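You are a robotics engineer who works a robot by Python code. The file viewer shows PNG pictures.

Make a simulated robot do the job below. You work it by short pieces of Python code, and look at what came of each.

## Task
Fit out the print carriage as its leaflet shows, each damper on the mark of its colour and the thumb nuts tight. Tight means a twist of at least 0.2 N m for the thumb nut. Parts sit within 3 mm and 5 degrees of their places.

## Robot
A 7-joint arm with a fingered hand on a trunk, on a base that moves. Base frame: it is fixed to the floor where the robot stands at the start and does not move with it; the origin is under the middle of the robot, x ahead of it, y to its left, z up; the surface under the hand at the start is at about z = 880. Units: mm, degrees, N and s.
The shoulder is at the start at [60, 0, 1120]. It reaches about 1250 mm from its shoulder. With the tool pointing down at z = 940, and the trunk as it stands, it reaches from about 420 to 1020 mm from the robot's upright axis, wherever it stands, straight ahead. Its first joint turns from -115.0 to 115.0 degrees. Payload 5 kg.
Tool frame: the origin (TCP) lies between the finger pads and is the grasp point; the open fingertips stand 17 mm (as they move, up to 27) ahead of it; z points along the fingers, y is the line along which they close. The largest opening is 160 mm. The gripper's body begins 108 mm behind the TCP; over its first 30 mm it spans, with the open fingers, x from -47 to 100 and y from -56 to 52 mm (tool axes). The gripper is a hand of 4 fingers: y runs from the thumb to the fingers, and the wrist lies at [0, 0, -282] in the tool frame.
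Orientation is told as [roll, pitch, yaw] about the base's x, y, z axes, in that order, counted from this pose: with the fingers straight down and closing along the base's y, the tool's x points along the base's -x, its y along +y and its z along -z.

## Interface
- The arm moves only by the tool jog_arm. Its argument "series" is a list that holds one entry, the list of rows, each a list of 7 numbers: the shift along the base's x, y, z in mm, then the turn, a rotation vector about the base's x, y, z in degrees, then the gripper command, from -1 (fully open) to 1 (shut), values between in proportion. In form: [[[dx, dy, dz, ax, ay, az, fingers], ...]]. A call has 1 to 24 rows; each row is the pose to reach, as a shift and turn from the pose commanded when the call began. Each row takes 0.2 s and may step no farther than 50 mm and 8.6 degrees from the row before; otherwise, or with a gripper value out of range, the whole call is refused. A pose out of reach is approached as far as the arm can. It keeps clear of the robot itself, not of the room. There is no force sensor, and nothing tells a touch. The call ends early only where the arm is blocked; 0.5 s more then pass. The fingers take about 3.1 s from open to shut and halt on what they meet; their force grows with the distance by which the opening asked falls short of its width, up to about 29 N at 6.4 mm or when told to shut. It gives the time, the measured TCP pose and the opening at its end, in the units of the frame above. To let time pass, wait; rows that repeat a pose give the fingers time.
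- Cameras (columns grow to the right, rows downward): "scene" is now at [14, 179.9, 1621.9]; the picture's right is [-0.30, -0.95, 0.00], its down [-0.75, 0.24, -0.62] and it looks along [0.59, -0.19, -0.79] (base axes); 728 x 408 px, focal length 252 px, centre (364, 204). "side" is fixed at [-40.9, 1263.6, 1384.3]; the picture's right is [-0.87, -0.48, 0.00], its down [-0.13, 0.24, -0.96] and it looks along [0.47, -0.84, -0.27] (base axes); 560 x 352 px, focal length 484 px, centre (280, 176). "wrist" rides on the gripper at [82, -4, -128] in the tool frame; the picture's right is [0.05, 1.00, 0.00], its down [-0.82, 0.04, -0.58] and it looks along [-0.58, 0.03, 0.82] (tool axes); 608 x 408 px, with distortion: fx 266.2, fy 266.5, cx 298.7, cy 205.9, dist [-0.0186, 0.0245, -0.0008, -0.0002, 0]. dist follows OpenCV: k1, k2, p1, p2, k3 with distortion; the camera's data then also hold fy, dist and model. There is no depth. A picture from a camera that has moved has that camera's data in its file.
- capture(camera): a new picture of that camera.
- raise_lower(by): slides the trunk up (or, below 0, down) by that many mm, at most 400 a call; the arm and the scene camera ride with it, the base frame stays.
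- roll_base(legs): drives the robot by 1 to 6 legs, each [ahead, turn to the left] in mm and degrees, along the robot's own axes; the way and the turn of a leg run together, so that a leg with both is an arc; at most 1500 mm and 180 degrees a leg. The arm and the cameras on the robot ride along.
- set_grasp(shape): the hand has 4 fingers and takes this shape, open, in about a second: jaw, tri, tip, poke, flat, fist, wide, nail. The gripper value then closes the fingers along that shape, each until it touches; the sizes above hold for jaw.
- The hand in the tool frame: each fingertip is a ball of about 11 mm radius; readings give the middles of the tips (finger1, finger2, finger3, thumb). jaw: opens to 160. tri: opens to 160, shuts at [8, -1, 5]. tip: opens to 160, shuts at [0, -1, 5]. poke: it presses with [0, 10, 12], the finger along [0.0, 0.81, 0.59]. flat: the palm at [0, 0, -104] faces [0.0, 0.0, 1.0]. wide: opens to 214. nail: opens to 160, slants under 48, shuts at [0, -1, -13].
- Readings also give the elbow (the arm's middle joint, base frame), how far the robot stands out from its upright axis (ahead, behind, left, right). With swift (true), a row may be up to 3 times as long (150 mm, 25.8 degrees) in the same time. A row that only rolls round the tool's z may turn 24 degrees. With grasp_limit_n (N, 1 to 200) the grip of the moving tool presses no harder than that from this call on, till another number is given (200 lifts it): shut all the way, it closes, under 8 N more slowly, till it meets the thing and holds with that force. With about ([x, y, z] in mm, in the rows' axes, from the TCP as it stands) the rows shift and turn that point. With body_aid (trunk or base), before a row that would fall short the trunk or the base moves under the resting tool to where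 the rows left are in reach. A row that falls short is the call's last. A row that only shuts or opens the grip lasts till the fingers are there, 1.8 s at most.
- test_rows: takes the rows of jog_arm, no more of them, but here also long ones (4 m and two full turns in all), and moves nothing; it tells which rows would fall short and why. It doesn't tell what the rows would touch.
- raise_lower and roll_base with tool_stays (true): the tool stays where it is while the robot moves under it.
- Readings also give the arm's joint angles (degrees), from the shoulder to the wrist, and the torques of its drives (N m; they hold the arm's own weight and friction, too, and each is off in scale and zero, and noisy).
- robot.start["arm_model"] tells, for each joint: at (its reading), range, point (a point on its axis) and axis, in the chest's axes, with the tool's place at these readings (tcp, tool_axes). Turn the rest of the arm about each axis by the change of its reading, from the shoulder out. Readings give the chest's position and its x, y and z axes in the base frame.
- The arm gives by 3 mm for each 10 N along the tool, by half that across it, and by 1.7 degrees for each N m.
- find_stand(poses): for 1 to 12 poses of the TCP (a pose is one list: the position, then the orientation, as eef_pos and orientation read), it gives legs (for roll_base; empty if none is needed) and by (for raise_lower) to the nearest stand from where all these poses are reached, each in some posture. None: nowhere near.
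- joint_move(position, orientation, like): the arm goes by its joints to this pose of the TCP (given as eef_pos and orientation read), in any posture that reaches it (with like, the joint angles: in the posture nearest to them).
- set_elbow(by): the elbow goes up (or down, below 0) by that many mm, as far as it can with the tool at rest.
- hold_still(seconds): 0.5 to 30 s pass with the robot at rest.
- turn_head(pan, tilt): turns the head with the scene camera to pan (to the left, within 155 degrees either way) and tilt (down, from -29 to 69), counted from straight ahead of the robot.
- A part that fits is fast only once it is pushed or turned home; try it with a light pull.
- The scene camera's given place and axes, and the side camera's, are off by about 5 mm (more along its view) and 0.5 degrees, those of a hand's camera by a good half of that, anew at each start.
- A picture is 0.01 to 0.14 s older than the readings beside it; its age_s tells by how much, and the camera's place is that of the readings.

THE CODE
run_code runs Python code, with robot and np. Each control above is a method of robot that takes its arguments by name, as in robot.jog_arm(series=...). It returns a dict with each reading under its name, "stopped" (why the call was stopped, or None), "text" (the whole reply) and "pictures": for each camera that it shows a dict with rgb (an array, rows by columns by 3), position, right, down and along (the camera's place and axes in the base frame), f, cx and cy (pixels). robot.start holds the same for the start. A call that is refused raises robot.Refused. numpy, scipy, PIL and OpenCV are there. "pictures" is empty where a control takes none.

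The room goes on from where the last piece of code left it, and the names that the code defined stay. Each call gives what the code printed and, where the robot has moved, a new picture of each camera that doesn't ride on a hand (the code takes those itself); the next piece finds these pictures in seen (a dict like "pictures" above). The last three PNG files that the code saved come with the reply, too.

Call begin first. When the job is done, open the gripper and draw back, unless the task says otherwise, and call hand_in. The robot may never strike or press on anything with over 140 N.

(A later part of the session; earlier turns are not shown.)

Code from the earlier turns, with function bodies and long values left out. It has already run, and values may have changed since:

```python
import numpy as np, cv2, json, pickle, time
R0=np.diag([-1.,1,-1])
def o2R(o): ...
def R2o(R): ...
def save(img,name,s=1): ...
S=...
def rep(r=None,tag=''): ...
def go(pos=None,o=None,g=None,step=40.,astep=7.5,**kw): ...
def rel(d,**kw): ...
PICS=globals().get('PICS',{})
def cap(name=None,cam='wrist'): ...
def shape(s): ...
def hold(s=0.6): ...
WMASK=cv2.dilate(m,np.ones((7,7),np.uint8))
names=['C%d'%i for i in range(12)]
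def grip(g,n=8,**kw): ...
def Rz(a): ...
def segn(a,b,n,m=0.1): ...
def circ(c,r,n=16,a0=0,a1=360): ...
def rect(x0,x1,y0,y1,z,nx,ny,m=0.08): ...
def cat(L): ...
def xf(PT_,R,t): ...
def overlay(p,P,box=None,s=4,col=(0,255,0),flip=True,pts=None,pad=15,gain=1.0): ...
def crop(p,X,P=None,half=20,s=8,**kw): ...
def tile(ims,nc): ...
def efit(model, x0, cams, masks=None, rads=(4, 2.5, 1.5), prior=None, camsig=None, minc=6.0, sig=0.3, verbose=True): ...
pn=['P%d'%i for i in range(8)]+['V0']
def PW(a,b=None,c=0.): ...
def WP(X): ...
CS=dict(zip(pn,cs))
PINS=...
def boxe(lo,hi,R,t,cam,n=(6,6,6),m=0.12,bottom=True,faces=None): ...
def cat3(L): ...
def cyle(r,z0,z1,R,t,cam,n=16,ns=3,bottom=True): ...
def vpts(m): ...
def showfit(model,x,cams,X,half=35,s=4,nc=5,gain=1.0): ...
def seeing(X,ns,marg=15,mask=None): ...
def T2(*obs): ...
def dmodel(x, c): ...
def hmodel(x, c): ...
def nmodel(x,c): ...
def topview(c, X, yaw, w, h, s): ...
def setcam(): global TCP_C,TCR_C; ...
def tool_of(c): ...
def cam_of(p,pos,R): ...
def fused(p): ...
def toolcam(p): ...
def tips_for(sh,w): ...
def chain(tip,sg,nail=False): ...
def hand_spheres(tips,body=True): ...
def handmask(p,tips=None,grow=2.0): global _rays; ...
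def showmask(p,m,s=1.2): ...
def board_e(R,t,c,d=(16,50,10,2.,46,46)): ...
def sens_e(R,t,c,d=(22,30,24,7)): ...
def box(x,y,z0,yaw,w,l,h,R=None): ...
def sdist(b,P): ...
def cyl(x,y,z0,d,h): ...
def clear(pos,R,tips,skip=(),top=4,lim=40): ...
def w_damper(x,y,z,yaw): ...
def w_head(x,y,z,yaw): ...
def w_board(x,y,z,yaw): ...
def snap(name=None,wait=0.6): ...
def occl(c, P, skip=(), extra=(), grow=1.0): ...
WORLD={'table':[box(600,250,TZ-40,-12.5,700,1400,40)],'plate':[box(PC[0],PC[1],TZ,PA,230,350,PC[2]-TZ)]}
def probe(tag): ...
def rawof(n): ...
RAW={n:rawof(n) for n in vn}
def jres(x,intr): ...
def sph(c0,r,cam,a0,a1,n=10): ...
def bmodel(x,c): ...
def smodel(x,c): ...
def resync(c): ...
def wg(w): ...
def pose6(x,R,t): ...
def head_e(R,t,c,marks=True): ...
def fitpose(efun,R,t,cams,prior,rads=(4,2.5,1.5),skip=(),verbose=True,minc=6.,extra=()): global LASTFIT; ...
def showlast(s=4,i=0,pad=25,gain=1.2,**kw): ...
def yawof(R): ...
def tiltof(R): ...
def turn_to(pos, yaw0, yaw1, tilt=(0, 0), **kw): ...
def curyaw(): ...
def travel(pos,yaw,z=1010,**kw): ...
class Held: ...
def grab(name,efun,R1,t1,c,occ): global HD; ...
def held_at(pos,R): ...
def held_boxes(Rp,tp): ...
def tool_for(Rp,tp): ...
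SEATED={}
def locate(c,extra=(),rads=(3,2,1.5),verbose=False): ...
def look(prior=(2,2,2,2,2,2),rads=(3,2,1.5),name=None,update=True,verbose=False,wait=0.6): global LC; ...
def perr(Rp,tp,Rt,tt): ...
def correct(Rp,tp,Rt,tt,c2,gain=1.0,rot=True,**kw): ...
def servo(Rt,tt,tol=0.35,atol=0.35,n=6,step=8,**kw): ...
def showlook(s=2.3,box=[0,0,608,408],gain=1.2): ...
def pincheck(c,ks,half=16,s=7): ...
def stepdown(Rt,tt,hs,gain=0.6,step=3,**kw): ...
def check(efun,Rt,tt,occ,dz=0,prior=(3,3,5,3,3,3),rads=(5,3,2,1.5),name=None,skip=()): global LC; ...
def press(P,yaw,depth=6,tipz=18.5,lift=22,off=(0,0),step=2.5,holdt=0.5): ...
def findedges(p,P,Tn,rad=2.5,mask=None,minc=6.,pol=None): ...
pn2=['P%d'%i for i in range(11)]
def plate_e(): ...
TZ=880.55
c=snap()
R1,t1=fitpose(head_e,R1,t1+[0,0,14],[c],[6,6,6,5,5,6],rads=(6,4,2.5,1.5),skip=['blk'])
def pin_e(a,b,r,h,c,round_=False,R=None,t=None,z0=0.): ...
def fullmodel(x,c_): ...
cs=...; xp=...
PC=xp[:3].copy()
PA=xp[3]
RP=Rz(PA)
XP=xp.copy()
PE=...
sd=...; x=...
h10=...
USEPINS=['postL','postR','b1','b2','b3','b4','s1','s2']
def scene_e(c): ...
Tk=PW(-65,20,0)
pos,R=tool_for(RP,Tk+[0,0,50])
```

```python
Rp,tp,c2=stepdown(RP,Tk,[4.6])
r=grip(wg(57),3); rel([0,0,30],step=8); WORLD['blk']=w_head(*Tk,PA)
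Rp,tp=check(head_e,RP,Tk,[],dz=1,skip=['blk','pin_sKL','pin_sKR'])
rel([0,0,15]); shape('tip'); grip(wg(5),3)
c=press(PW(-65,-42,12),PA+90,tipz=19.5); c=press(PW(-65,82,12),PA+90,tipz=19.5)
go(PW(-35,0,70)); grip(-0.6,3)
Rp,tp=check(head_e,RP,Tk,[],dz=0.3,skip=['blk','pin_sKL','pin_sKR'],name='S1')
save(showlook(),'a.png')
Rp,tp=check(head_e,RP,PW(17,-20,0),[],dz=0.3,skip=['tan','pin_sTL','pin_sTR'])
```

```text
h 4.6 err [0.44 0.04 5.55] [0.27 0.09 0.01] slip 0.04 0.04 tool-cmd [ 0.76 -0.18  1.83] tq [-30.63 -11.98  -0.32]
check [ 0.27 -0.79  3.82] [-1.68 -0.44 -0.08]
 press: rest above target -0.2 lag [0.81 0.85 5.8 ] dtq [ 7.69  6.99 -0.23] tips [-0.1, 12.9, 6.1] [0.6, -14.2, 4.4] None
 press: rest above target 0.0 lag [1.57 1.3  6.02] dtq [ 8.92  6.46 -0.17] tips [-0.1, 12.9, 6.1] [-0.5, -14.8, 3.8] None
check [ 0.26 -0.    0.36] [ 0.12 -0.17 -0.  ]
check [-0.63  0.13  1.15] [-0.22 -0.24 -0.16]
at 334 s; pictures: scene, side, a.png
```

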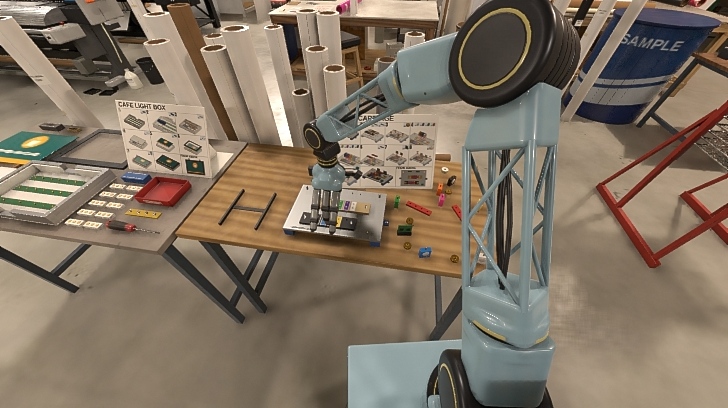

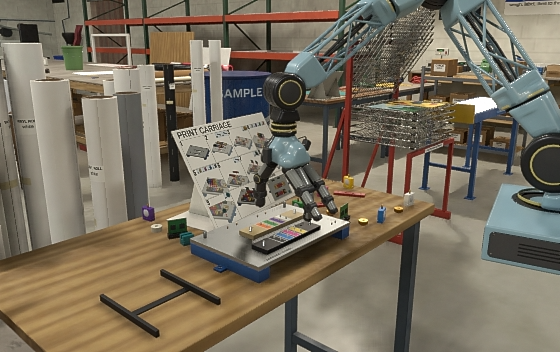

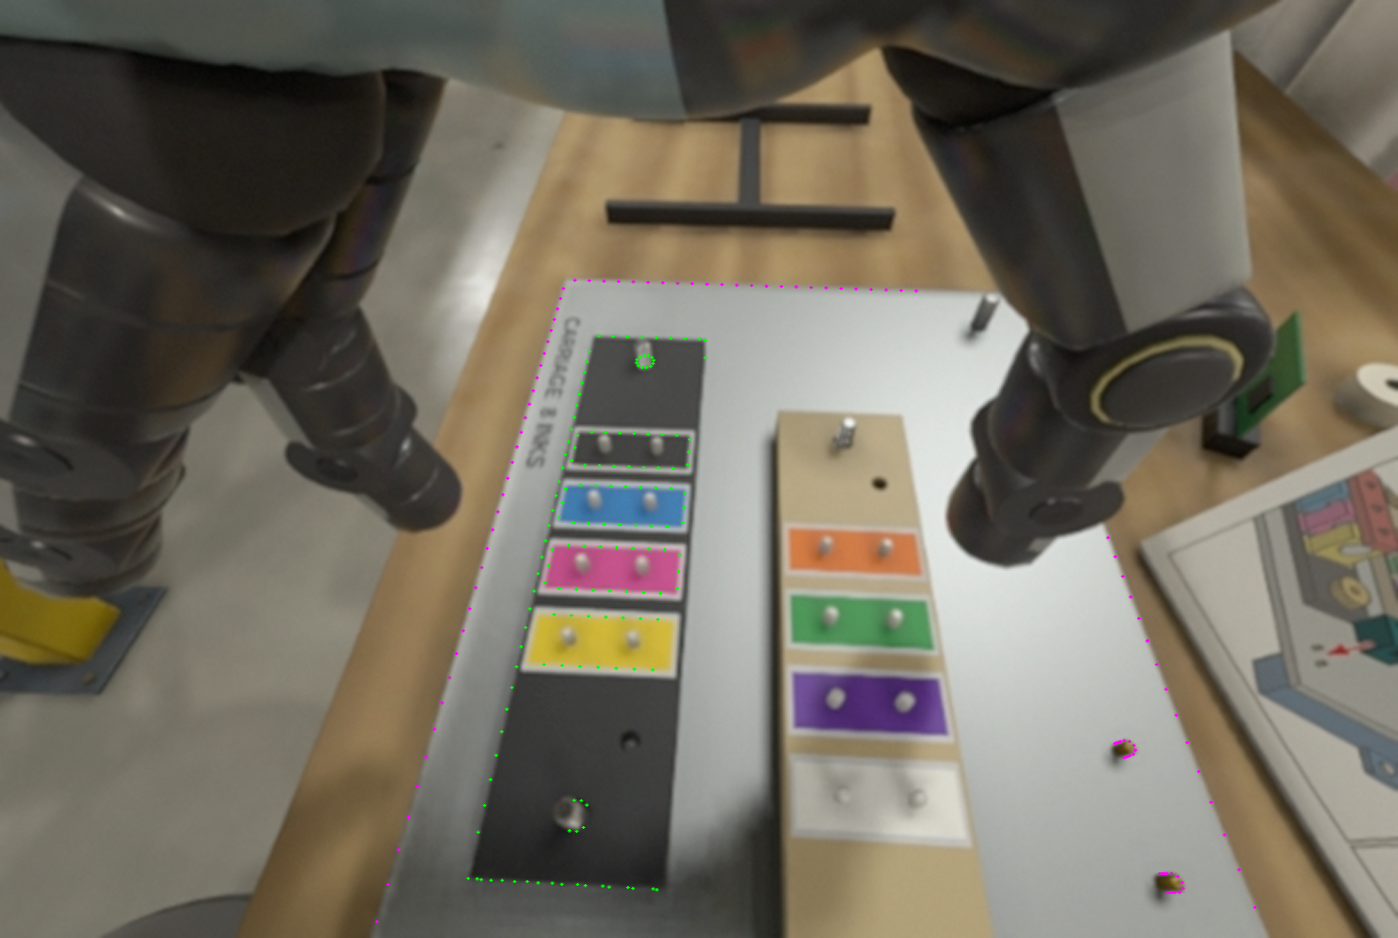

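```python
def head_e(R,t,c,white=False):
    A=boxe([-25,-100,0],[25,100,12],R,t,c,(8,30,2),m=0.05); L=[A]
    for y in (-37.5,-12.5,12.5,37.5):
        q=cat(rect(-22,22,y-8,y+8,12.1,7,3,0.12)); L.append(xf(q,R,t)+(np.full(len(q[0]),not(white and y<-30)),))
    return cat3(L)
tan_e=lambda R,t,c: head_e(R,t,c,True)
for k,ef,T_ in (('tan',tan_e,PW(17,-20,0)),('blk',head_e,Tk)):
    Rp,tp=fitpose(ef,RP,T_,[PICS['S1']],(3,3,5,3,3,3),skip=[k],verbose=False); print(k,*perr(Rp,tp,RP,T_))
def scan(pos,w,skip,sh='tip',yaws=range(-270,91,15)):
    return [(y,*(clear(np.array(pos,float),o2R([0,0,y]),tips_for(sh,w),skip=skip,top=1) or [(99,'')])[0][:2]) for y in yaws]
for k in ('n1','n2','n3','n4'):
    t=WORLD[k][0]['t']; print(k,t,scan([t[0],t[1],TZ+20],38,(k,'table'),yaws=range(-255,91,15)))
for k in ('sTL','sTR','sKL','sKR'):
    s_=scan(PW(*PINS[k][:2],12+20),38,('pin_'+k,'tan','blk','plate')); print(k,min(s_,key=lambda q:q[1]))
```

```text
tan [-0.71  0.02  1.36] [-0.23 -0.09 -0.15]
blk [ 0.27 -0.02  0.38] [ 0.09 -0.14  0.01]
n1 [477.56   0.9  880.7 ] [(-255, 1.7, 'blue'), (-240, 4.1, 'blue'), (-225, 23.1, 'bd1'), (-210, 30.6, 'bd1'), (-195, 31.8, 'plate'), (-180, 29.5, 'r1'), (-165, 12.6, 'pink'), (-150, 7.9, 'bd1'), (-135, -0.8, 'bd1'), (-120, -7.1, 'bd1'), (-105, -10.0, 'bd1'), (-90, -8.5, 'bd1'), (-75, 3.3, 'bd1'), (-60, -15.6, 'plate'), (-45, -15.6, 'plate'), (-30, -15.6, 'plate'), (-15, -15.6, 'plate'), (0, -15.6, 'plate'), (15, -15.6, 'plate'), (30, -15.6, 'plate'), (45, -4.3, 'plate'), (60, -10.3, 'bd1'), (75, -13.2, 'bd1'), (90, -8.1, 'bd1')]
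n2 [367.5   28.55 880.7 ] [(-255, -6.2, 'bd1'), (-240, -3.1, 'blue'), (-225, -13.6, 'blue'), (-210, -7.9, 'blue'), (-195, 3.0, 'blue'), (-180, 15.8, 'blue'), (-165, 26.9, 'blue'), (-150, 19.4, 'bd1'), (-135, 8.8, 'bd1'), (-120, -5.1, 'bd1'), (-105, -11.5, 'bd1'), (-90, -12.3, 'bd1'), (-75, -9.5, 'bd1'), (-60, -15.6, 'plate'), (-45, -15.6, 'plate'), (-30, -15.6, 'plate'), (-15, -15.6, 'plate'), (0, -15.6, 'plate'), (15, -1.5, 'plate'), (30, 19.9, 'bd1'), (45, 7.4, 'bd1'), (60, -3.8, 'bd1'), (75, -7.8, 'bd1'), (90, -8.3, 'bd1')]
n3 [ 625.34 -189.41  880.7 ] [(-255, 6.9, 'yellow'), (-240, -13.6, 'yellow'), (-225, -6.7, 'orange'), (-210, -15.8, 'orange'), (-195, -18.2, 'orange'), (-180, -17.6, 'orange'), (-165, -14.4, 'orange'), (-150, -7.4, 'orange'), (-135, -1.0, 'pink'), (-120, -11.8, 'black'), (-105, -14.2, 'black'), (-90, -4.9, 'black'), (-75, -3.3, 'leaflet'), (-60, -17.1, 'leaflet'), (-45, -15.6, 'leaflet'), (-30, -14.1, 'orange'), (-15, -18.5, 'orange'), (0, -19.2, 'orange'), (15, -14.8, 'orange'), (30, -6.0, 'orange'), (45, -6.3, 'pink'), (60, -8.8, 'black'), (75, -8.7, 'black'), (90, -2.2, 'black')]
n4 [ 308.43 -120.71  880.7 ] [(-255, 99, ''), (-240, 37.9, 'white'), (-225, 21.2, 'white'), (-210, 4.1, 'white'), (-195, 3.1, 'white'), (-180, 4.4, 'white'), (-165, 4.3, 'white'), (-150, 21.0, 'white'), (-135, 29.6, 'r2'), (-120, 39.9, 'r2'), (-105, 30.1, 'r2'), (-90, 99, ''), (-75, 99, ''), (-60, 31.2, 'blue'), (-45, 13.8, 'blue'), (-30, -6.4, 'blue'), (-15, 2.3, 'blue'), (0, -7.9, 'blue'), (15, 3.8, 'blue'), (30, 22.6, 'white'), (45, 33.9, 'white'), (60, 99, ''), (75, 99, ''), (90, 99, '')]
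sTL (-165, 9.6, 'pin_lT')
sTR (-165, 28.5, 'green')
sKL (-120, 29.2, 'pin_sTL')
sKR (-45, 9.5, 'pin_lK')
at 334 s; pictures: none, as the robot has not moved
```

```python
WORLD.pop('pin_lT'); WORLD.pop('pin_lK')
shape('wide')
def survey(prefix,poses):
    out=[]
    for i,(P,o) in enumerate(poses):
        y=curyaw()
        if abs(o[2]-y)>150: go((S.pos+np.array(P))/2,[0,0,(y+o[2])/2])
        go(P,o); c=snap(wait=0.7); c['mask']=WMASK; c=locate(c); PICS[prefix+str(i)]=c; out.append(c)
    return out
SV=survey('S1_',[(PW(-20,0,75),[0,0,77]),(PW(-30,0,75),[0,10,-12]),(PW(-20,-20,75),[0,0,-102]),(PW(-40,0,85),[0,0,-192])])
for k,ef,T_ in (('tan',tan_e,PW(17,-20,0)),('blk',head_e,Tk)):
    for cc in [[c] for c in SV]+[SV]:
        Rp,tp=fitpose(ef,RP,T_,cc,(3,3,5,3,3,3),skip=[k],verbose=False); print(k,len(cc),*perr(Rp,tp,RP,T_))
save(overlay(SV[1],np.vstack([vpts(tan_e(RP,PW(17,-20,0),SV[1])),vpts(head_e(RP,Tk,SV[1]))]),s=3.4,gain=1.3),'a.png')
```

```text
tan 1 [ 0.11  1.   -0.88] [ 0.53 -1.13 -0.19]
tan 1 [-0.11  0.53  0.38] [-0.    0.83 -0.09]
tan 1 [-0.68  0.54  1.11] [0.19 0.15 0.04]
tan 1 [-0.52  0.27  0.48] [ 0.28  0.71 -0.44]
tan 4 [-0.26  0.37  0.52] [ 0.03  0.49 -0.15]
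blk 1 [ 0.38 -0.07  0.52] [ 0.17 -0.4   0.02]
blk 1 [0.59 0.22 0.47] [-0.    0.14  0.04]
blk 1 [ 0.34 -0.1   1.18] [0.42 0.15 0.1 ]
blk 1 [ 0.31 -0.01  0.46] [-0.05 -0.4   0.06]
blk 4 [ 0.46 -0.07  0.76] [ 0.08 -0.37  0.03]
at 347 s; pictures: scene, side, a.png
```

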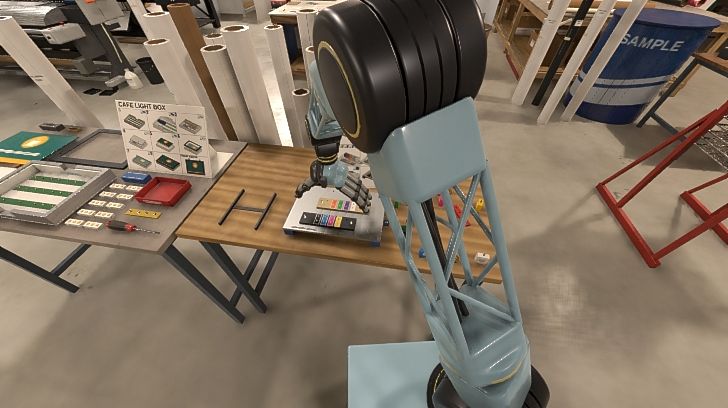

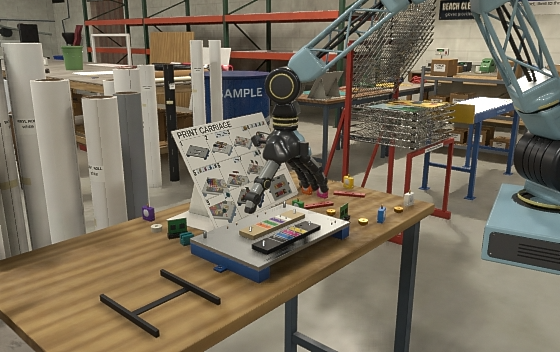

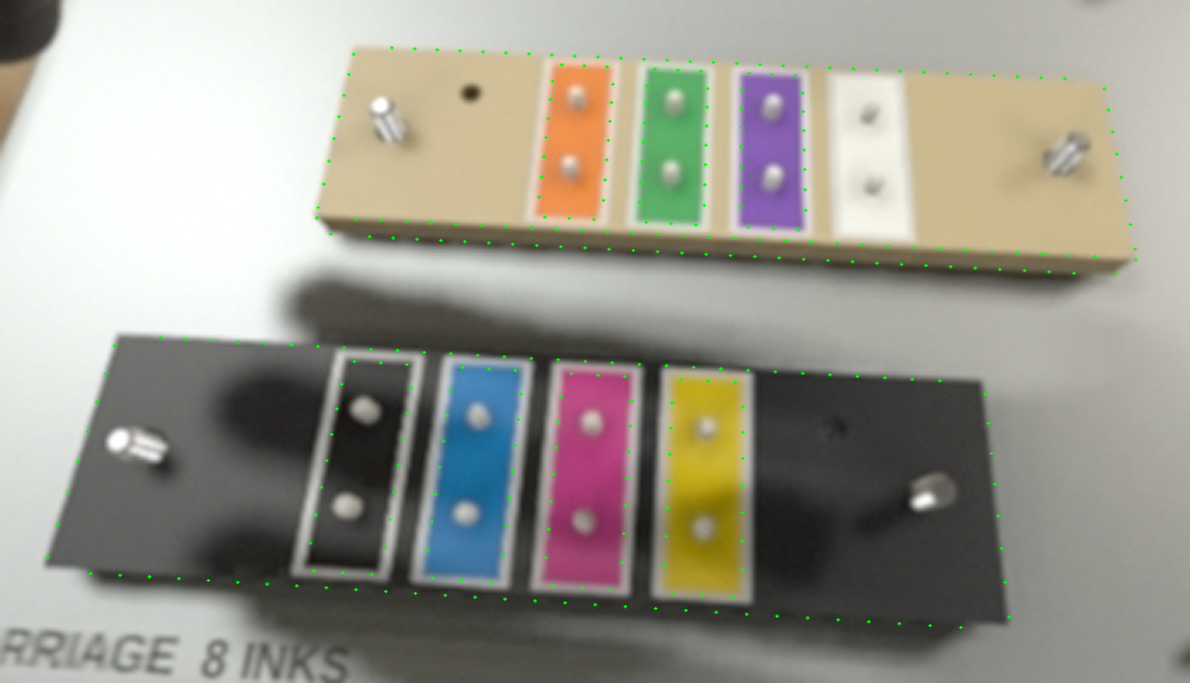

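```python
rel([0,0,30]); shape('tip'); grip(wg(40),3)
t=WORLD['n1'][0]['t']; travel([t[0],t[1],950],-200,z=1020); c1=snap(); resync(c1)
go([t[0],t[1],925],[0,0,-200],step=10); c=snap(); resync(c)
def ring_e(R,t,c,r=13.2,rh=3.2,h=12.3):
    A=cyle(r,0,h,R,t,c,n=32,ns=4); return cat3([A,xf(circ([0,0,h],rh,12),R,t)])
x,_,sd,E=efit(lambda x,c_: ring_e(np.eye(3),np.array([x[0],x[1],TZ]),c_,x[2],x[3],x[4]),[t[0],t[1],13.2,3.2,12.3],[c1,c],[c1['mask'],c['mask']],rads=(4,2.5,1.5),camsig=(.5,.03)); print(x,sd)
save(tile([crop(c_,[x[0],x[1],888],vpts(ring_e(np.eye(3),np.array([x[0],x[1],TZ]),c_,*x[2:])),40,8) for c_ in _],2),'a.png')
save(c['rgb'][::-1,::-1],'b.png',2)
```

```text
fit n [65, 64] med [0.2, 0.2]
[474.92   0.92  13.85   2.9    8.76] [0.41 0.37 0.07 0.06 0.25]
at 357 s; pictures: scene, side, a.png, b.png
```

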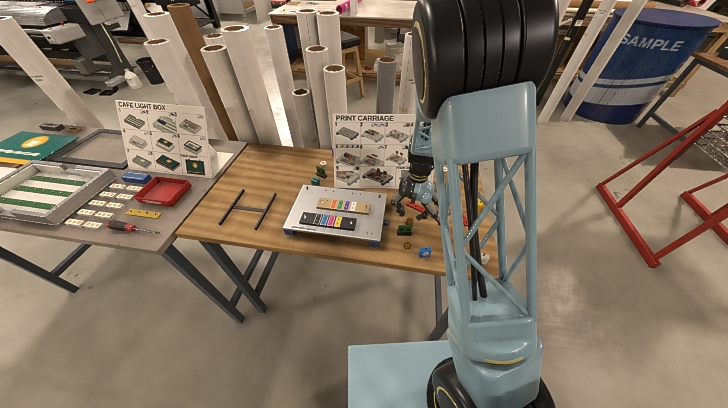

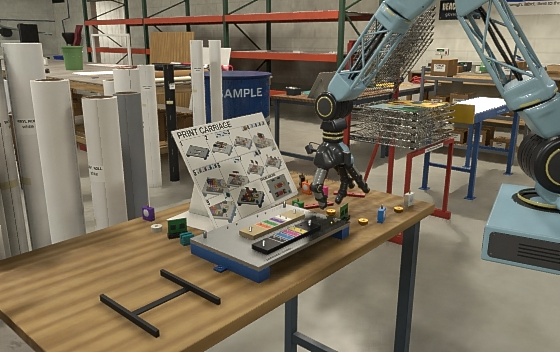

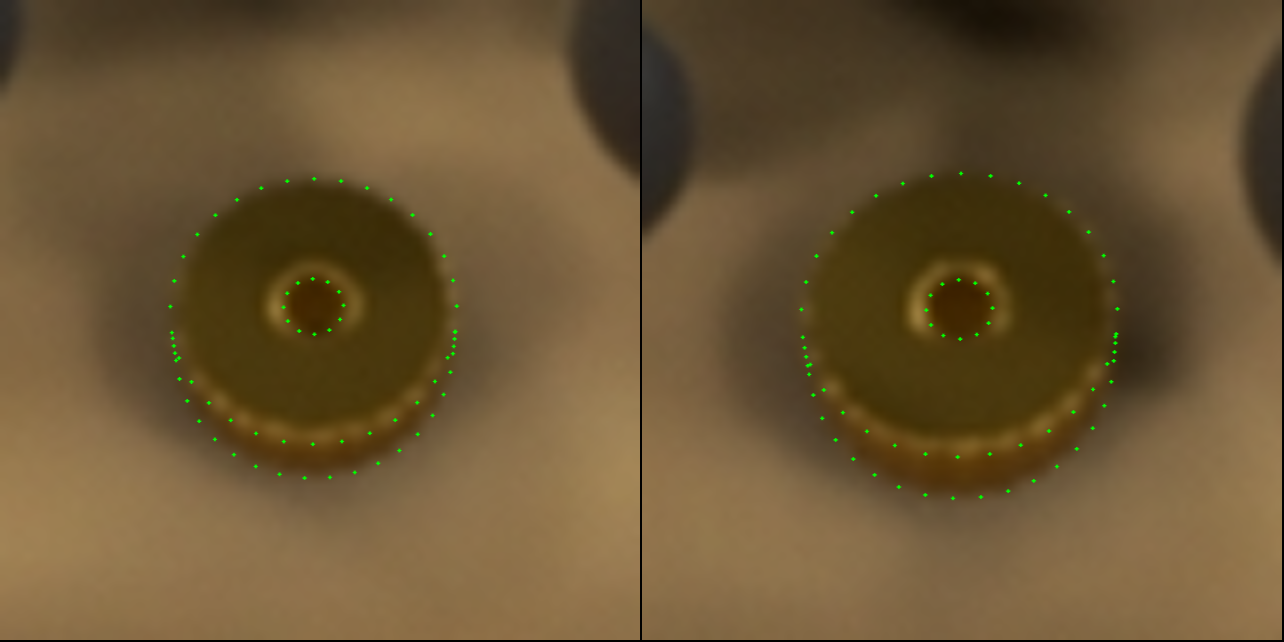

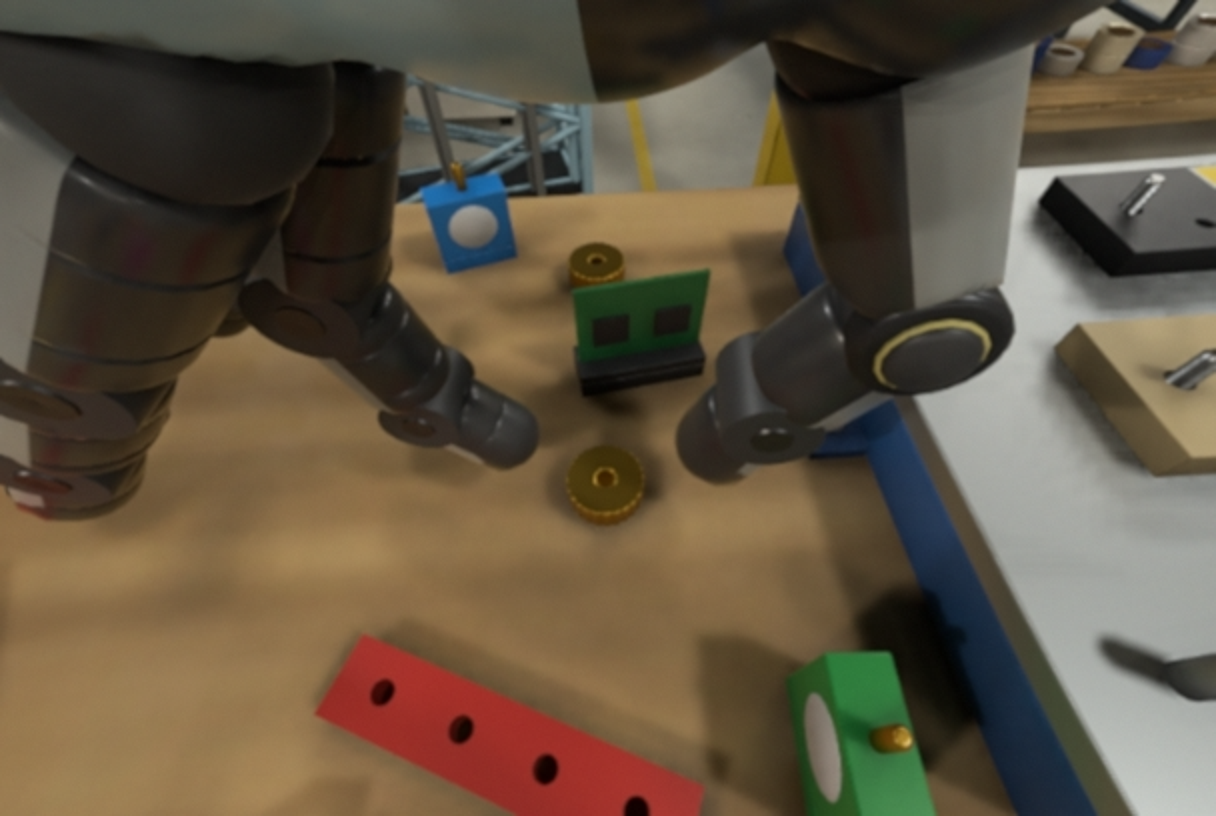

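```python
def nut_e(R,t,c,d=None,hole=True):
    r,z1,z0,rh,zh=NUTD if d is None else d
    cl=R.T@(c['position']-t); a=np.degrees(np.arctan2(cl[1],cl[0])); dd=np.hypot(cl[0],cl[1]); hw=np.degrees(np.arccos(np.clip(13.5/max(dd,1e-6),-1,0.999)))
    L=[circ([0,0,z1],r,20,a+hw,a+360-hw)+(np.ones(20,bool),),circ([0,0,z0],r,14,a-hw,a+hw)+(np.full(14,dd/np.linalg.norm(cl)>0.25),),circ([0,0,zh],rh,12)+(np.full(12,hole),)]
    P,Tn,V=cat3(L); return P@R.T+t,Tn@R.T,V
for k in ('n1','n2','n3','n4'):
    t=WORLD[k][0]['t']; ns=seeing(t+[0,0,8],names+pn[:8]); cams=[CS[n] for n in ns]
    x,_,sd,E=efit(lambda x,c_: nut_e(np.eye(3),np.array([x[0],x[1],TZ]),c_,x[2:]),[t[0],t[1],13.5,12,1,3,12],cams,[WMASK]*len(ns),rads=(2.5,1.5),verbose=False); print(k,len(ns),x,sd)
    if k=='n1': xn=x; save(tile([crop(c_,[x[0],x[1],888],vpts(nut_e(np.eye(3),np.array([x[0],x[1],TZ]),c_,x[2:])),24,6) for c_ in cams+[c1,c]],5),'a.png')
```

```text
n1 12 [477.42   0.85  12.98  13.45   2.55   2.87  12.78] [0.03 0.04 0.06 0.1  0.17 0.04 0.08]
n2 8 [367.37  28.57  13.26  13.01   3.02   2.87  12.9 ] [0.05 0.04 0.07 0.13 0.19 0.05 0.08]
n3 11 [ 625.29 -189.55   12.78   13.39    2.05    2.79   12.86] [0.06 0.04 0.06 0.18 0.27 0.04 0.14]
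n4 7 [ 307.91 -120.63   13.07   13.19    2.03    2.83   12.56] [0.09 0.05 0.09 0.18 0.22 0.06 0.16]
at 357 s; pictures: a.png
```

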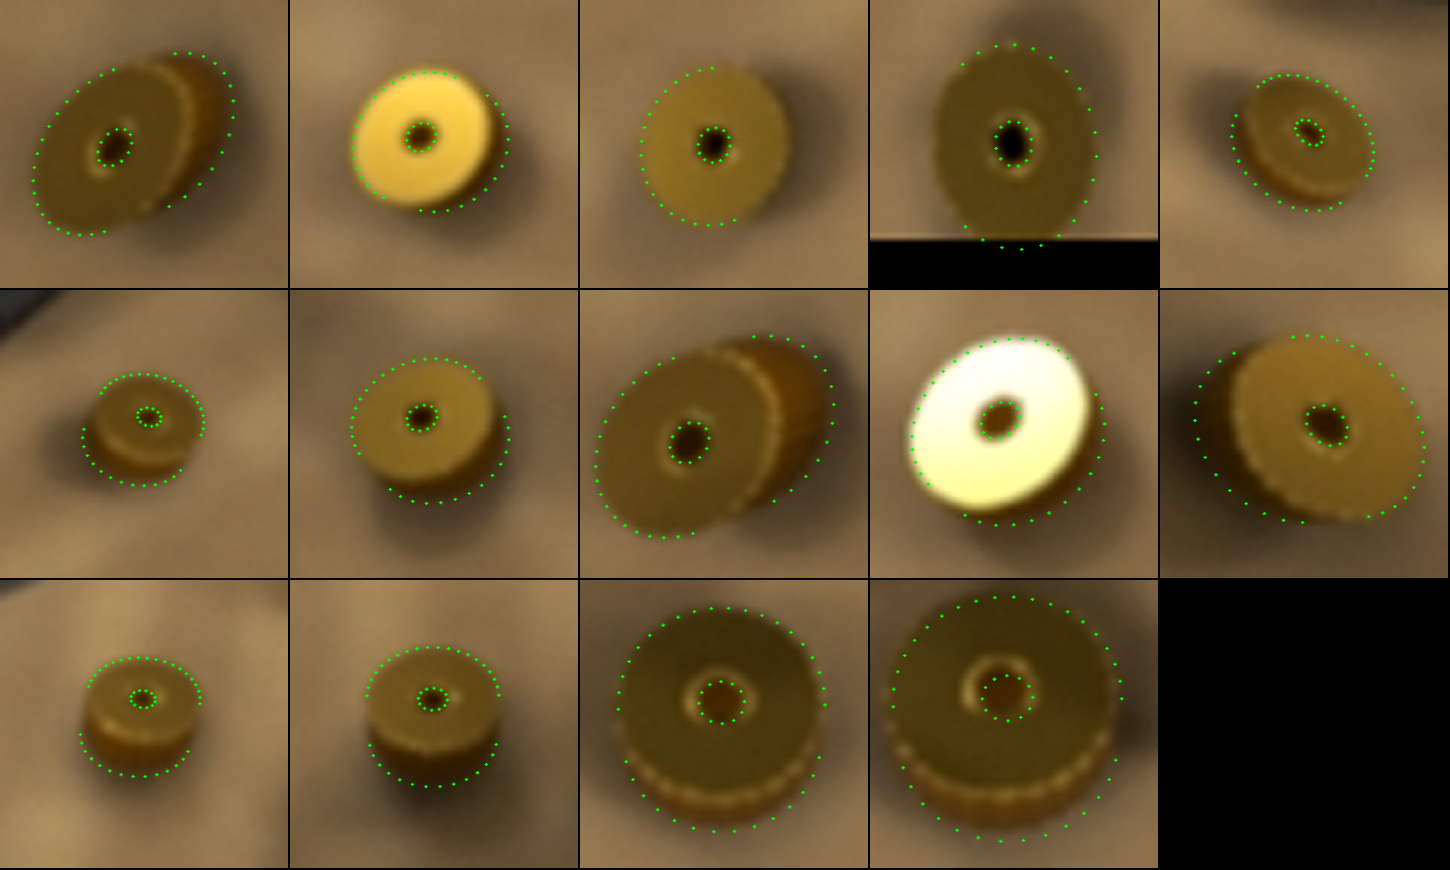

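```python
NUTD=(13.0,13.2,1.8,2.85,12.8)
for k in ('n1','n2','n3','n4'): WORLD[k]=[cyl(*WORLD[k][0]['t'][:2],TZ,26,14)]
XY=[6,6,.01,.01,.01,.01]
def approach(k,efun,yaw,ztcp,prior=XY,hover=(18,6),rads=(4,2.5,1.5),align=None,off=(0,0,0)):
    b=WORLD[k][0]; Rt,tt=b['R'].copy(),b['t'].copy()
    for h_ in hover+(None,):
        c=snap(); resync(c); Rt,tt=fitpose(efun,Rt,tt,[c],prior,rads=rads,skip=[k],verbose=False); pos,R=tool_of(c)
        print(' part in tool',R.T@(tt-pos),'at',tt,round(yawof(Rt),1),'n',len(LASTFIT[0][1]))
        if align is not None: yaw=yawof(Rt)+align
        g=tt+Rt@np.array(off,float)
        go([g[0],g[1],ztcp+(h_ or 0)],[0,0,yaw],step=6)
    c=snap(); Rt,tt=fitpose(efun,Rt,tt,[c],prior,rads=(3,2,1.5),skip=[k],verbose=False); pos,R=tool_of(c); print(' final part in tool',R.T@(tt-pos),'tcp z',pos[2],'lag',pos-S.pos)
    return Rt,tt,c
Rt,tt,c=approach('n1',nut_e,-200,TZ+19.3,hover=(8,))
r=grip(wg(19),4,grasp_limit_n=14); rep(); print(r['fingertips'])
c=snap(); R1,t1=fitpose(nut_e,Rt,tt,[c],[3,3,.3,.5,.5,.01],skip=['n1']); a=crop(c,t1+[0,0,8],LASTFIT[0][1],50,6,gain=1.3)
grab('n1',nut_e,R1,t1,c,[cyl(0,0,0,26,14)]); print(HD.t)
rel([0,0,16],step=6); c=snap(); rep()
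R1,t1=fitpose(nut_e,*held_at(*tool_of(c)),[c],[2,2,1,5,5,.01],skip=[]); pos,R=tool_of(c); print(R.T@(t1-pos),tiltof(R1))
save(tile([a,crop(c,t1+[0,0,8],LASTFIT[0][1],50,6,gain=1.3)],2),'a.png')
```

```text
part in tool [-0.76  1.13 45.74] at [476.12   0.36 880.55] -0.0 n 44
 part in tool [ 1.01  1.01 26.76] at [475.94   0.53 880.55] -0.0 n 36
 final part in tool [-0.52  0.68 19.88] tcp z 900.4301798918186 lag [0.72 0.89 0.58]
 t 363.0 pos [476.5, 2.2, 900.1] ori [0.0, 0.3, 159.9] w 22.7 stop None q [-19.6, 29.1, -23.3, 119.7, 19.6, 34.6, 92.7]
[[30.8, 98.9, 3.3], [-0.5, 20.5, 4.8], [-29.6, 106.1, 0.7], [-0.3, -22.3, 4.1]]
fit n [29] med [0.2]
  d [-0.03  0.91 -0.12 -0.09  0.09  0.  ] sd [0.19 0.14 0.28 0.49 0.47 0.01]
[-0.9  -0.11 20.04]
 t 365.3 pos [477.2, -0.1, 914.3] ori [0.1, 0.3, 159.9] w 22.6 stop None q [-20.4, 27.7, -24.2, 119.4, 18.6, 36.2, 93.5]
fit n [33] med [0.15]
  d [-0.55  0.24 -0.26  0.93  2.65 -0.  ] sd [0.42 0.24 0.69 1.34 1.24 0.01]
[-1.51 -0.15 20.3 ] [0.75 2.69]
at 365 s; pictures: scene, side, a.png
```

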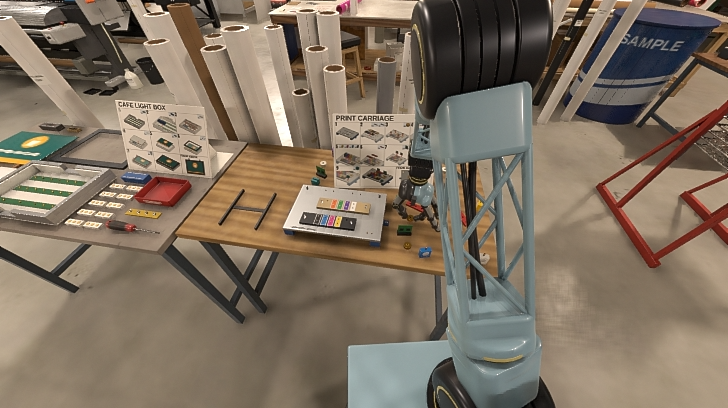

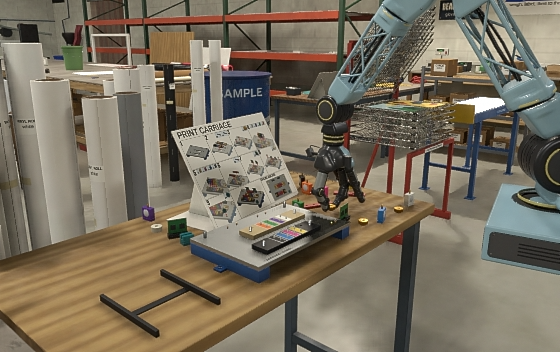

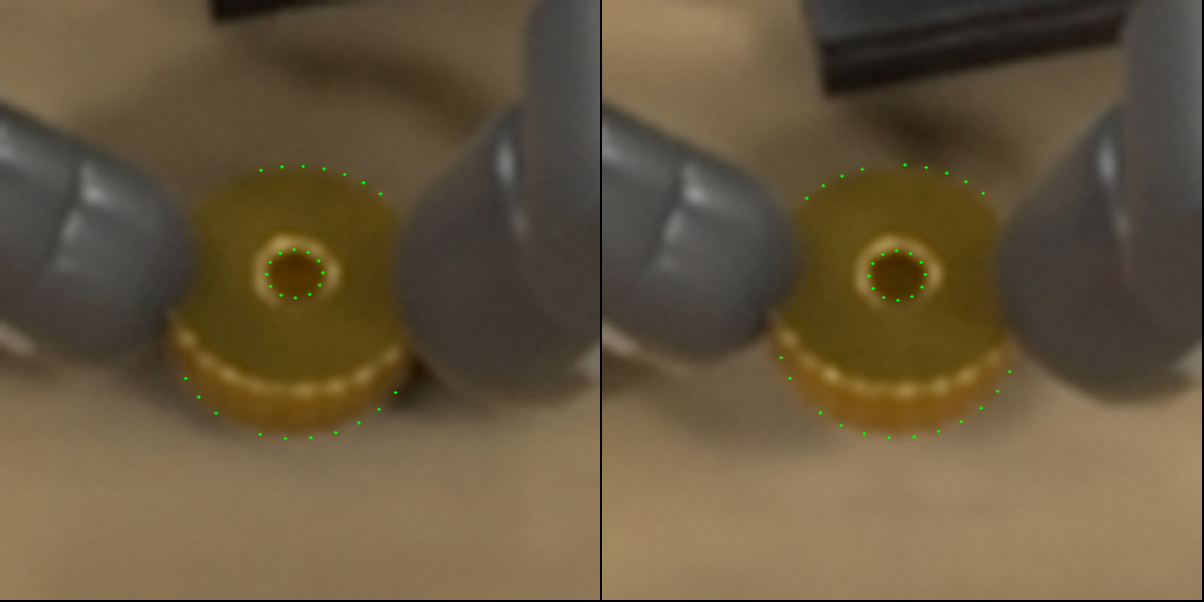

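```python
print(S.last['fingertips'],S.last['gripper_width'])
hold(1.5); print(S.last['fingertips'],S.last['gripper_width'])
save(cap()['rgb'][::-1,::-1],'a.png',2)
```

```text
[[30.4, 95.4, 4.5], [-0.5, 20.5, 4.8], [-29.8, 103.1, 2.0], [-0.3, -22.3, 4.1]] 22.6
[[29.5, 94.0, 5.4], [0.4, 20.0, 6.4], [-29.8, 103.1, 2.0], [0.3, -21.2, 3.7]] 22.5
at 367 s; pictures: scene, side, a.png
```

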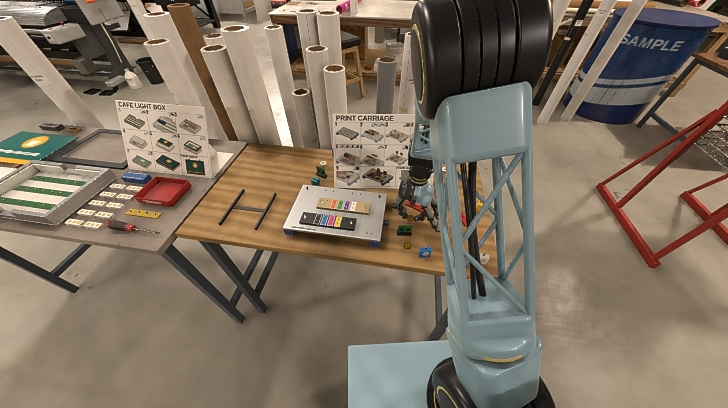

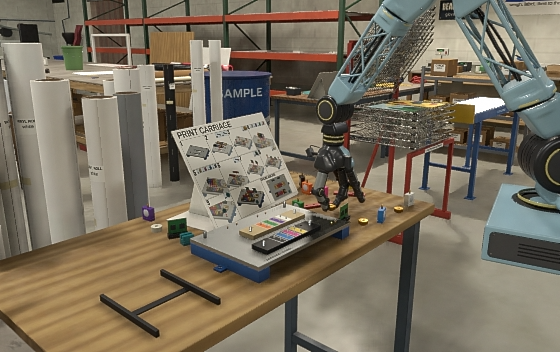

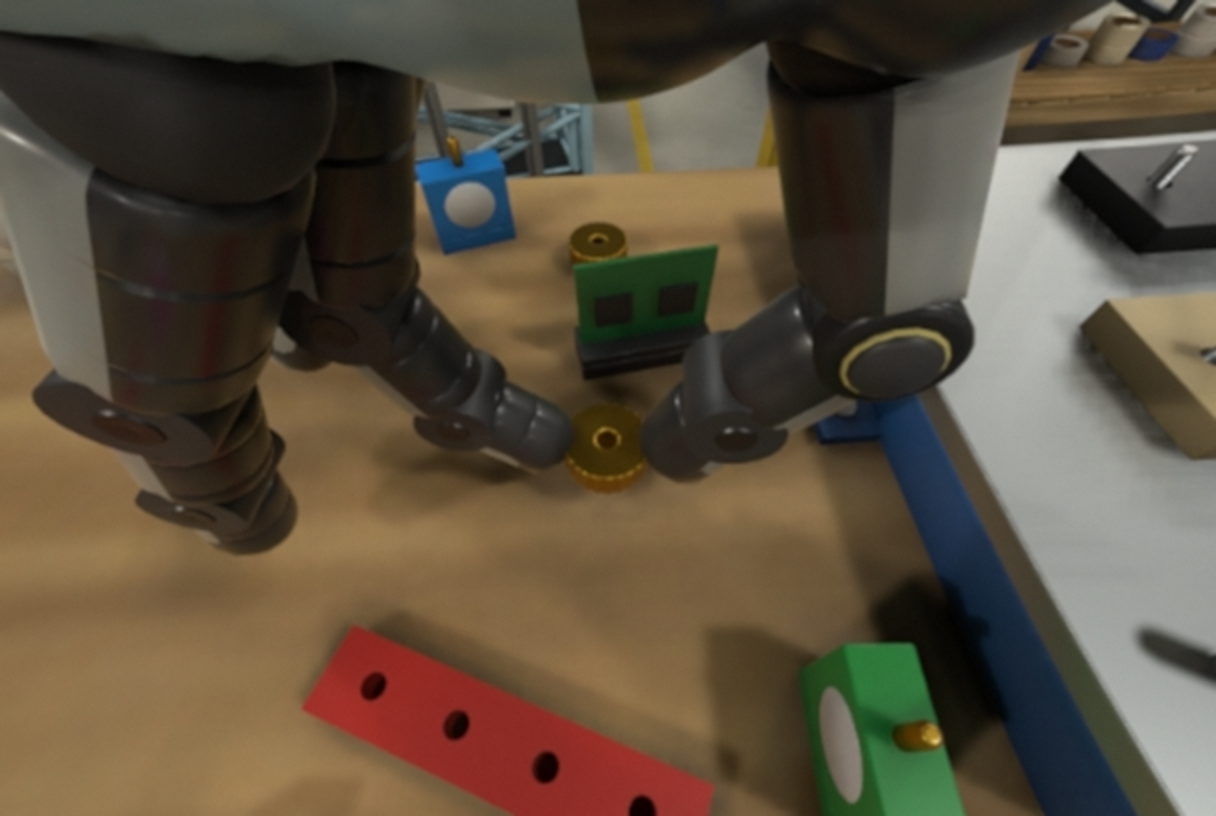

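```python
rel([0,0,-15.5],step=4); grip(wg(40),3); print(S.last['fingertips'],S.last['gripper_width'])
WORLD['n1']=[cyl(*t1[:2],TZ,26,14)]
rel([0,0,70],step=15); shape('jaw'); grip(wg(38),3)
t=WORLD['n1'][0]['t']; print(scan([t[0],t[1],TZ+20],38,('n1','table'),sh='jaw',yaws=range(-255,-90,15)))
```

```text
[[29.9, 123.0, -13.1], [0.4, 30.2, 6.4], [-30.5, 121.3, -11.9], [-0.1, -33.5, 4.6]] 42.0
[(-255, -14.6, 'bd1'), (-240, -11.8, 'bd1'), (-225, -7.2, 'bd1'), (-210, 2.9, 'bd1'), (-195, 13.7, 'bd1'), (-180, 15.9, 'r1'), (-165, 14.1, 'r1'), (-150, 6.8, 'bd1'), (-135, -1.9, 'bd1'), (-120, -8.2, 'bd1'), (-105, -10.6, 'bd1')]
at 376 s; pictures: scene, side
```

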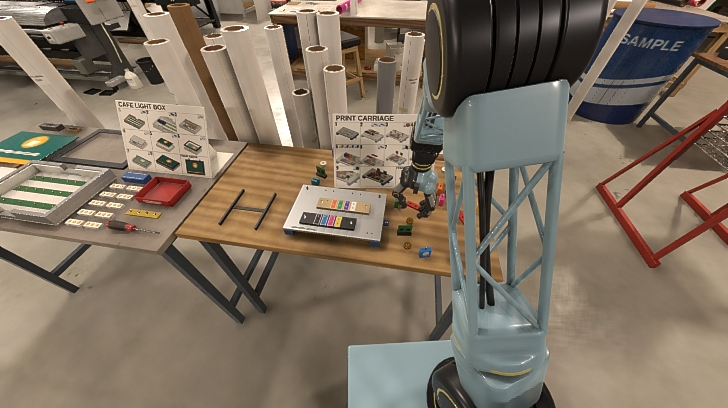

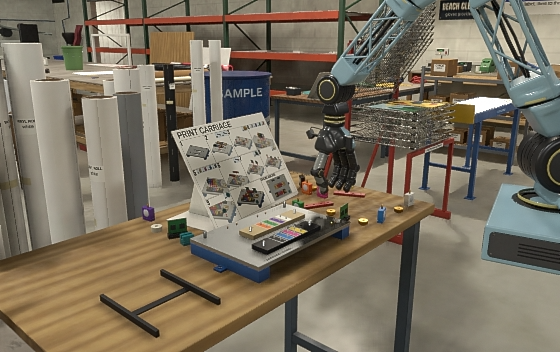

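```python
go([t[0],t[1],935],[0,0,-178],step=12)
Rt,tt,c=approach('n1',nut_e,-178,TZ+19.3,hover=(8,))
r=grip(wg(19),4,grasp_limit_n=14); rep(); print(r['fingertips'])
c=snap(); R1,t1=fitpose(nut_e,Rt,tt,[c],[3,3,.3,.5,.5,.01],skip=['n1']); a=crop(c,t1+[0,0,8],LASTFIT[0][1],70,4.5,gain=1.3)
grab('n1',nut_e,R1,t1,c,[cyl(0,0,0,26,14)]); print(HD.t)
rel([0,0,16],step=6); c=snap(); rep(); print(S.last['fingertips'])
R1,t1=fitpose(nut_e,*held_at(*tool_of(c)),[c],[2,2,1,5,5,.01],skip=[]); pos,R=tool_of(c); print(R.T@(t1-pos),tiltof(R1))
save(tile([a,crop(c,t1+[0,0,8],LASTFIT[0][1],70,4.5,gain=1.3)],2),'a.png')
```

```text
part in tool [-0.56  0.73 54.59] at [477.81   0.02 880.55] 0.0 n 44
 part in tool [-0.52  0.6  26.75] at [477.47   1.14 880.55] 0.0 n 44
 final part in tool [ 0.48 -0.41 18.94] tcp z 899.4908193813646 lag [-0.17 -0.82 -0.36]
 t 382.9 pos [476.8, -0.3, 900.4] ori [0.4, 0.1, -178.3] w 19.4 stop None q [-16.1, 28.5, -19.1, 119.7, 15.6, 34.1, 74.4]
[[29.8, 15.7, 5.1], [-0.1, 23.6, 7.0], [-29.9, 15.7, 5.1], [-0.3, -21.6, 3.6]]
fit n [33] med [0.27]
  d [-0.33 -1.1  -0.1  -0.    0.14  0.  ] sd [0.21 0.13 0.29 0.48 0.47 0.01]
[ 0.57  0.66 19.55]
 t 385.2 pos [476.1, 1.1, 915.5] ori [0.4, 0.0, -178.3] w 19.1 stop None q [-16.8, 27.0, -19.8, 119.4, 14.8, 35.8, 75.1]
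[[30.1, 16.2, 6.0], [0.2, 22.3, 7.0], [-29.7, 18.0, 6.3], [-0.3, -24.0, 3.8]]
fit n [36] med [0.17]
  d [-0.6  -0.09 -0.39 -1.54  4.09  0.  ] sd [0.35 0.23 0.59 1.19 1.14 0.01]
[-0.04  0.73 19.94] [-1.52  4.19]
at 385 s; pictures: scene, side, a.png
```

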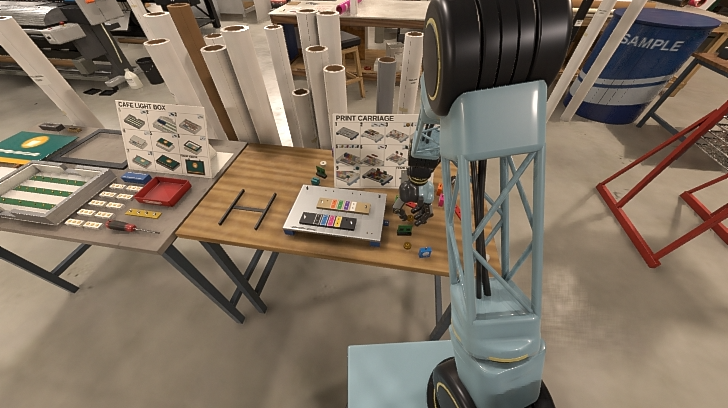

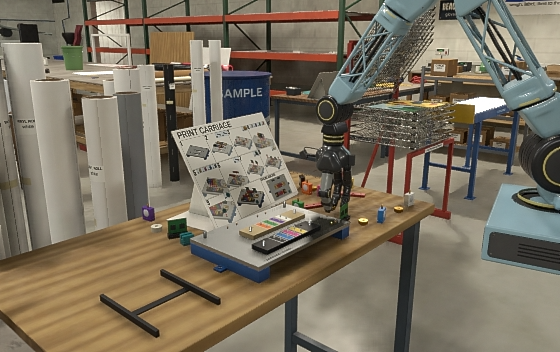

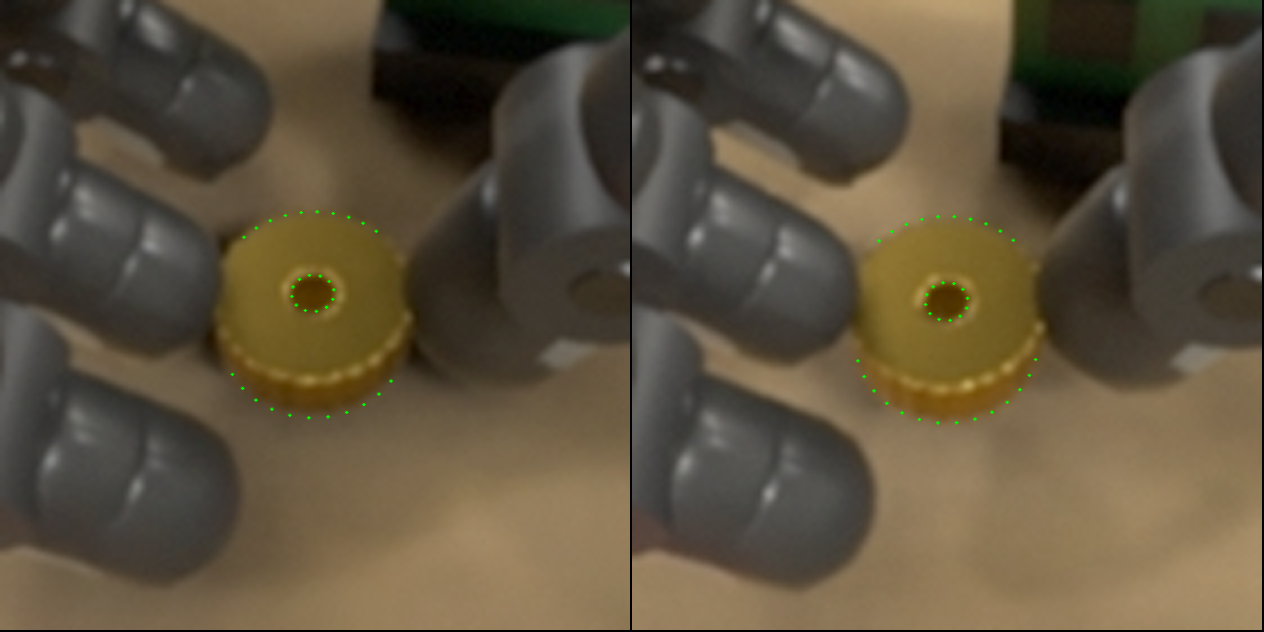

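```python
r=grip(wg(12),3,grasp_limit_n=16); print(r['fingertips'],r['gripper_width'])
c=snap(); NPRI=(2,2,.4,.8,.8,.01)
R1,t1=fitpose(nut_e,*held_at(*tool_of(c)),[c],NPRI,skip=[]); pos,R=tool_of(c); print(R.T@(t1-pos),tiltof(R1))
HD.R=R0.T.copy(); HD.t=R.T@(t1-pos)
Tn_=PW(17,-105,0)
travel(Tn_+[0,0,24+20+20],90,z=1010,step=30); rep()
def nutR(): return S.R@HD.R
def nlook(**kw):
    Rp,tp,c2=look(prior=(2,2,.3,.3,.3,.01),update=False,**kw); pos,R=tool_of(c2); HD.t=R.T@(tp-pos); return Rp,tp,c2
def nmove(tp,tgt,gain=1.0,step=4):
    d=tgt-tp; d[:2]*=gain; return go(S.pos+d,step=step)
Rp,tp,c2=nlook(verbose=True); print(WP(tp)-[17,-105,0],HD.t)
for h_ in (30,27,26):
    nmove(tp,Tn_+[0,0,h_],0.8,step=6); Rp,tp,c2=nlook(); print(WP(tp)-[17,-105,0],HD.t,tool_of(c2)[0]-S.pos)
save(showlook(),'a.png')
```

```text
[[30.9, 8.6, 3.1], [0.2, 25.2, 8.3], [-30.0, 10.8, 3.4], [-1.0, -18.7, 3.4]] 15.5
fit n [29] med [0.44]
  d [ 1.02 -2.74 -0.16  0.17  0.03 -0.  ] sd [0.29 0.17 0.38 0.72 0.69 0.01]
[ 1.5   3.43 19.73] [0.19 0.14]
 t 397.2 pos [514.3, 163.6, 982.7] ori [0.1, -0.2, 89.7] w 14.6 stop None q [11.1, 29.0, 33.8, 108.6, -20.8, 48.6, -146.5]
fit n [126] med [0.19]
fit n [33] med [0.22]
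  d [ 2.73 -0.51 -0.06  0.08  0.01 -0.  ] sd [0.09 0.17 0.27 0.29 0.29 0.01]
[-0.54 -4.13 43.96] [ 2.    0.7  19.78]
[ 0.09  0.1  30.16] [ 2.06  0.66 19.85] [-0.29 -1.05 -0.03]
[ 0.43 -0.78 26.3 ] [ 2.07  0.65 19.87] [-0.12 -1.93 -0.71]
[ 0.42 -0.76 26.34] [ 2.03  0.65 19.9 ] [ 0.08 -2.63 -0.34]
at 401 s; pictures: scene, side, a.png
```

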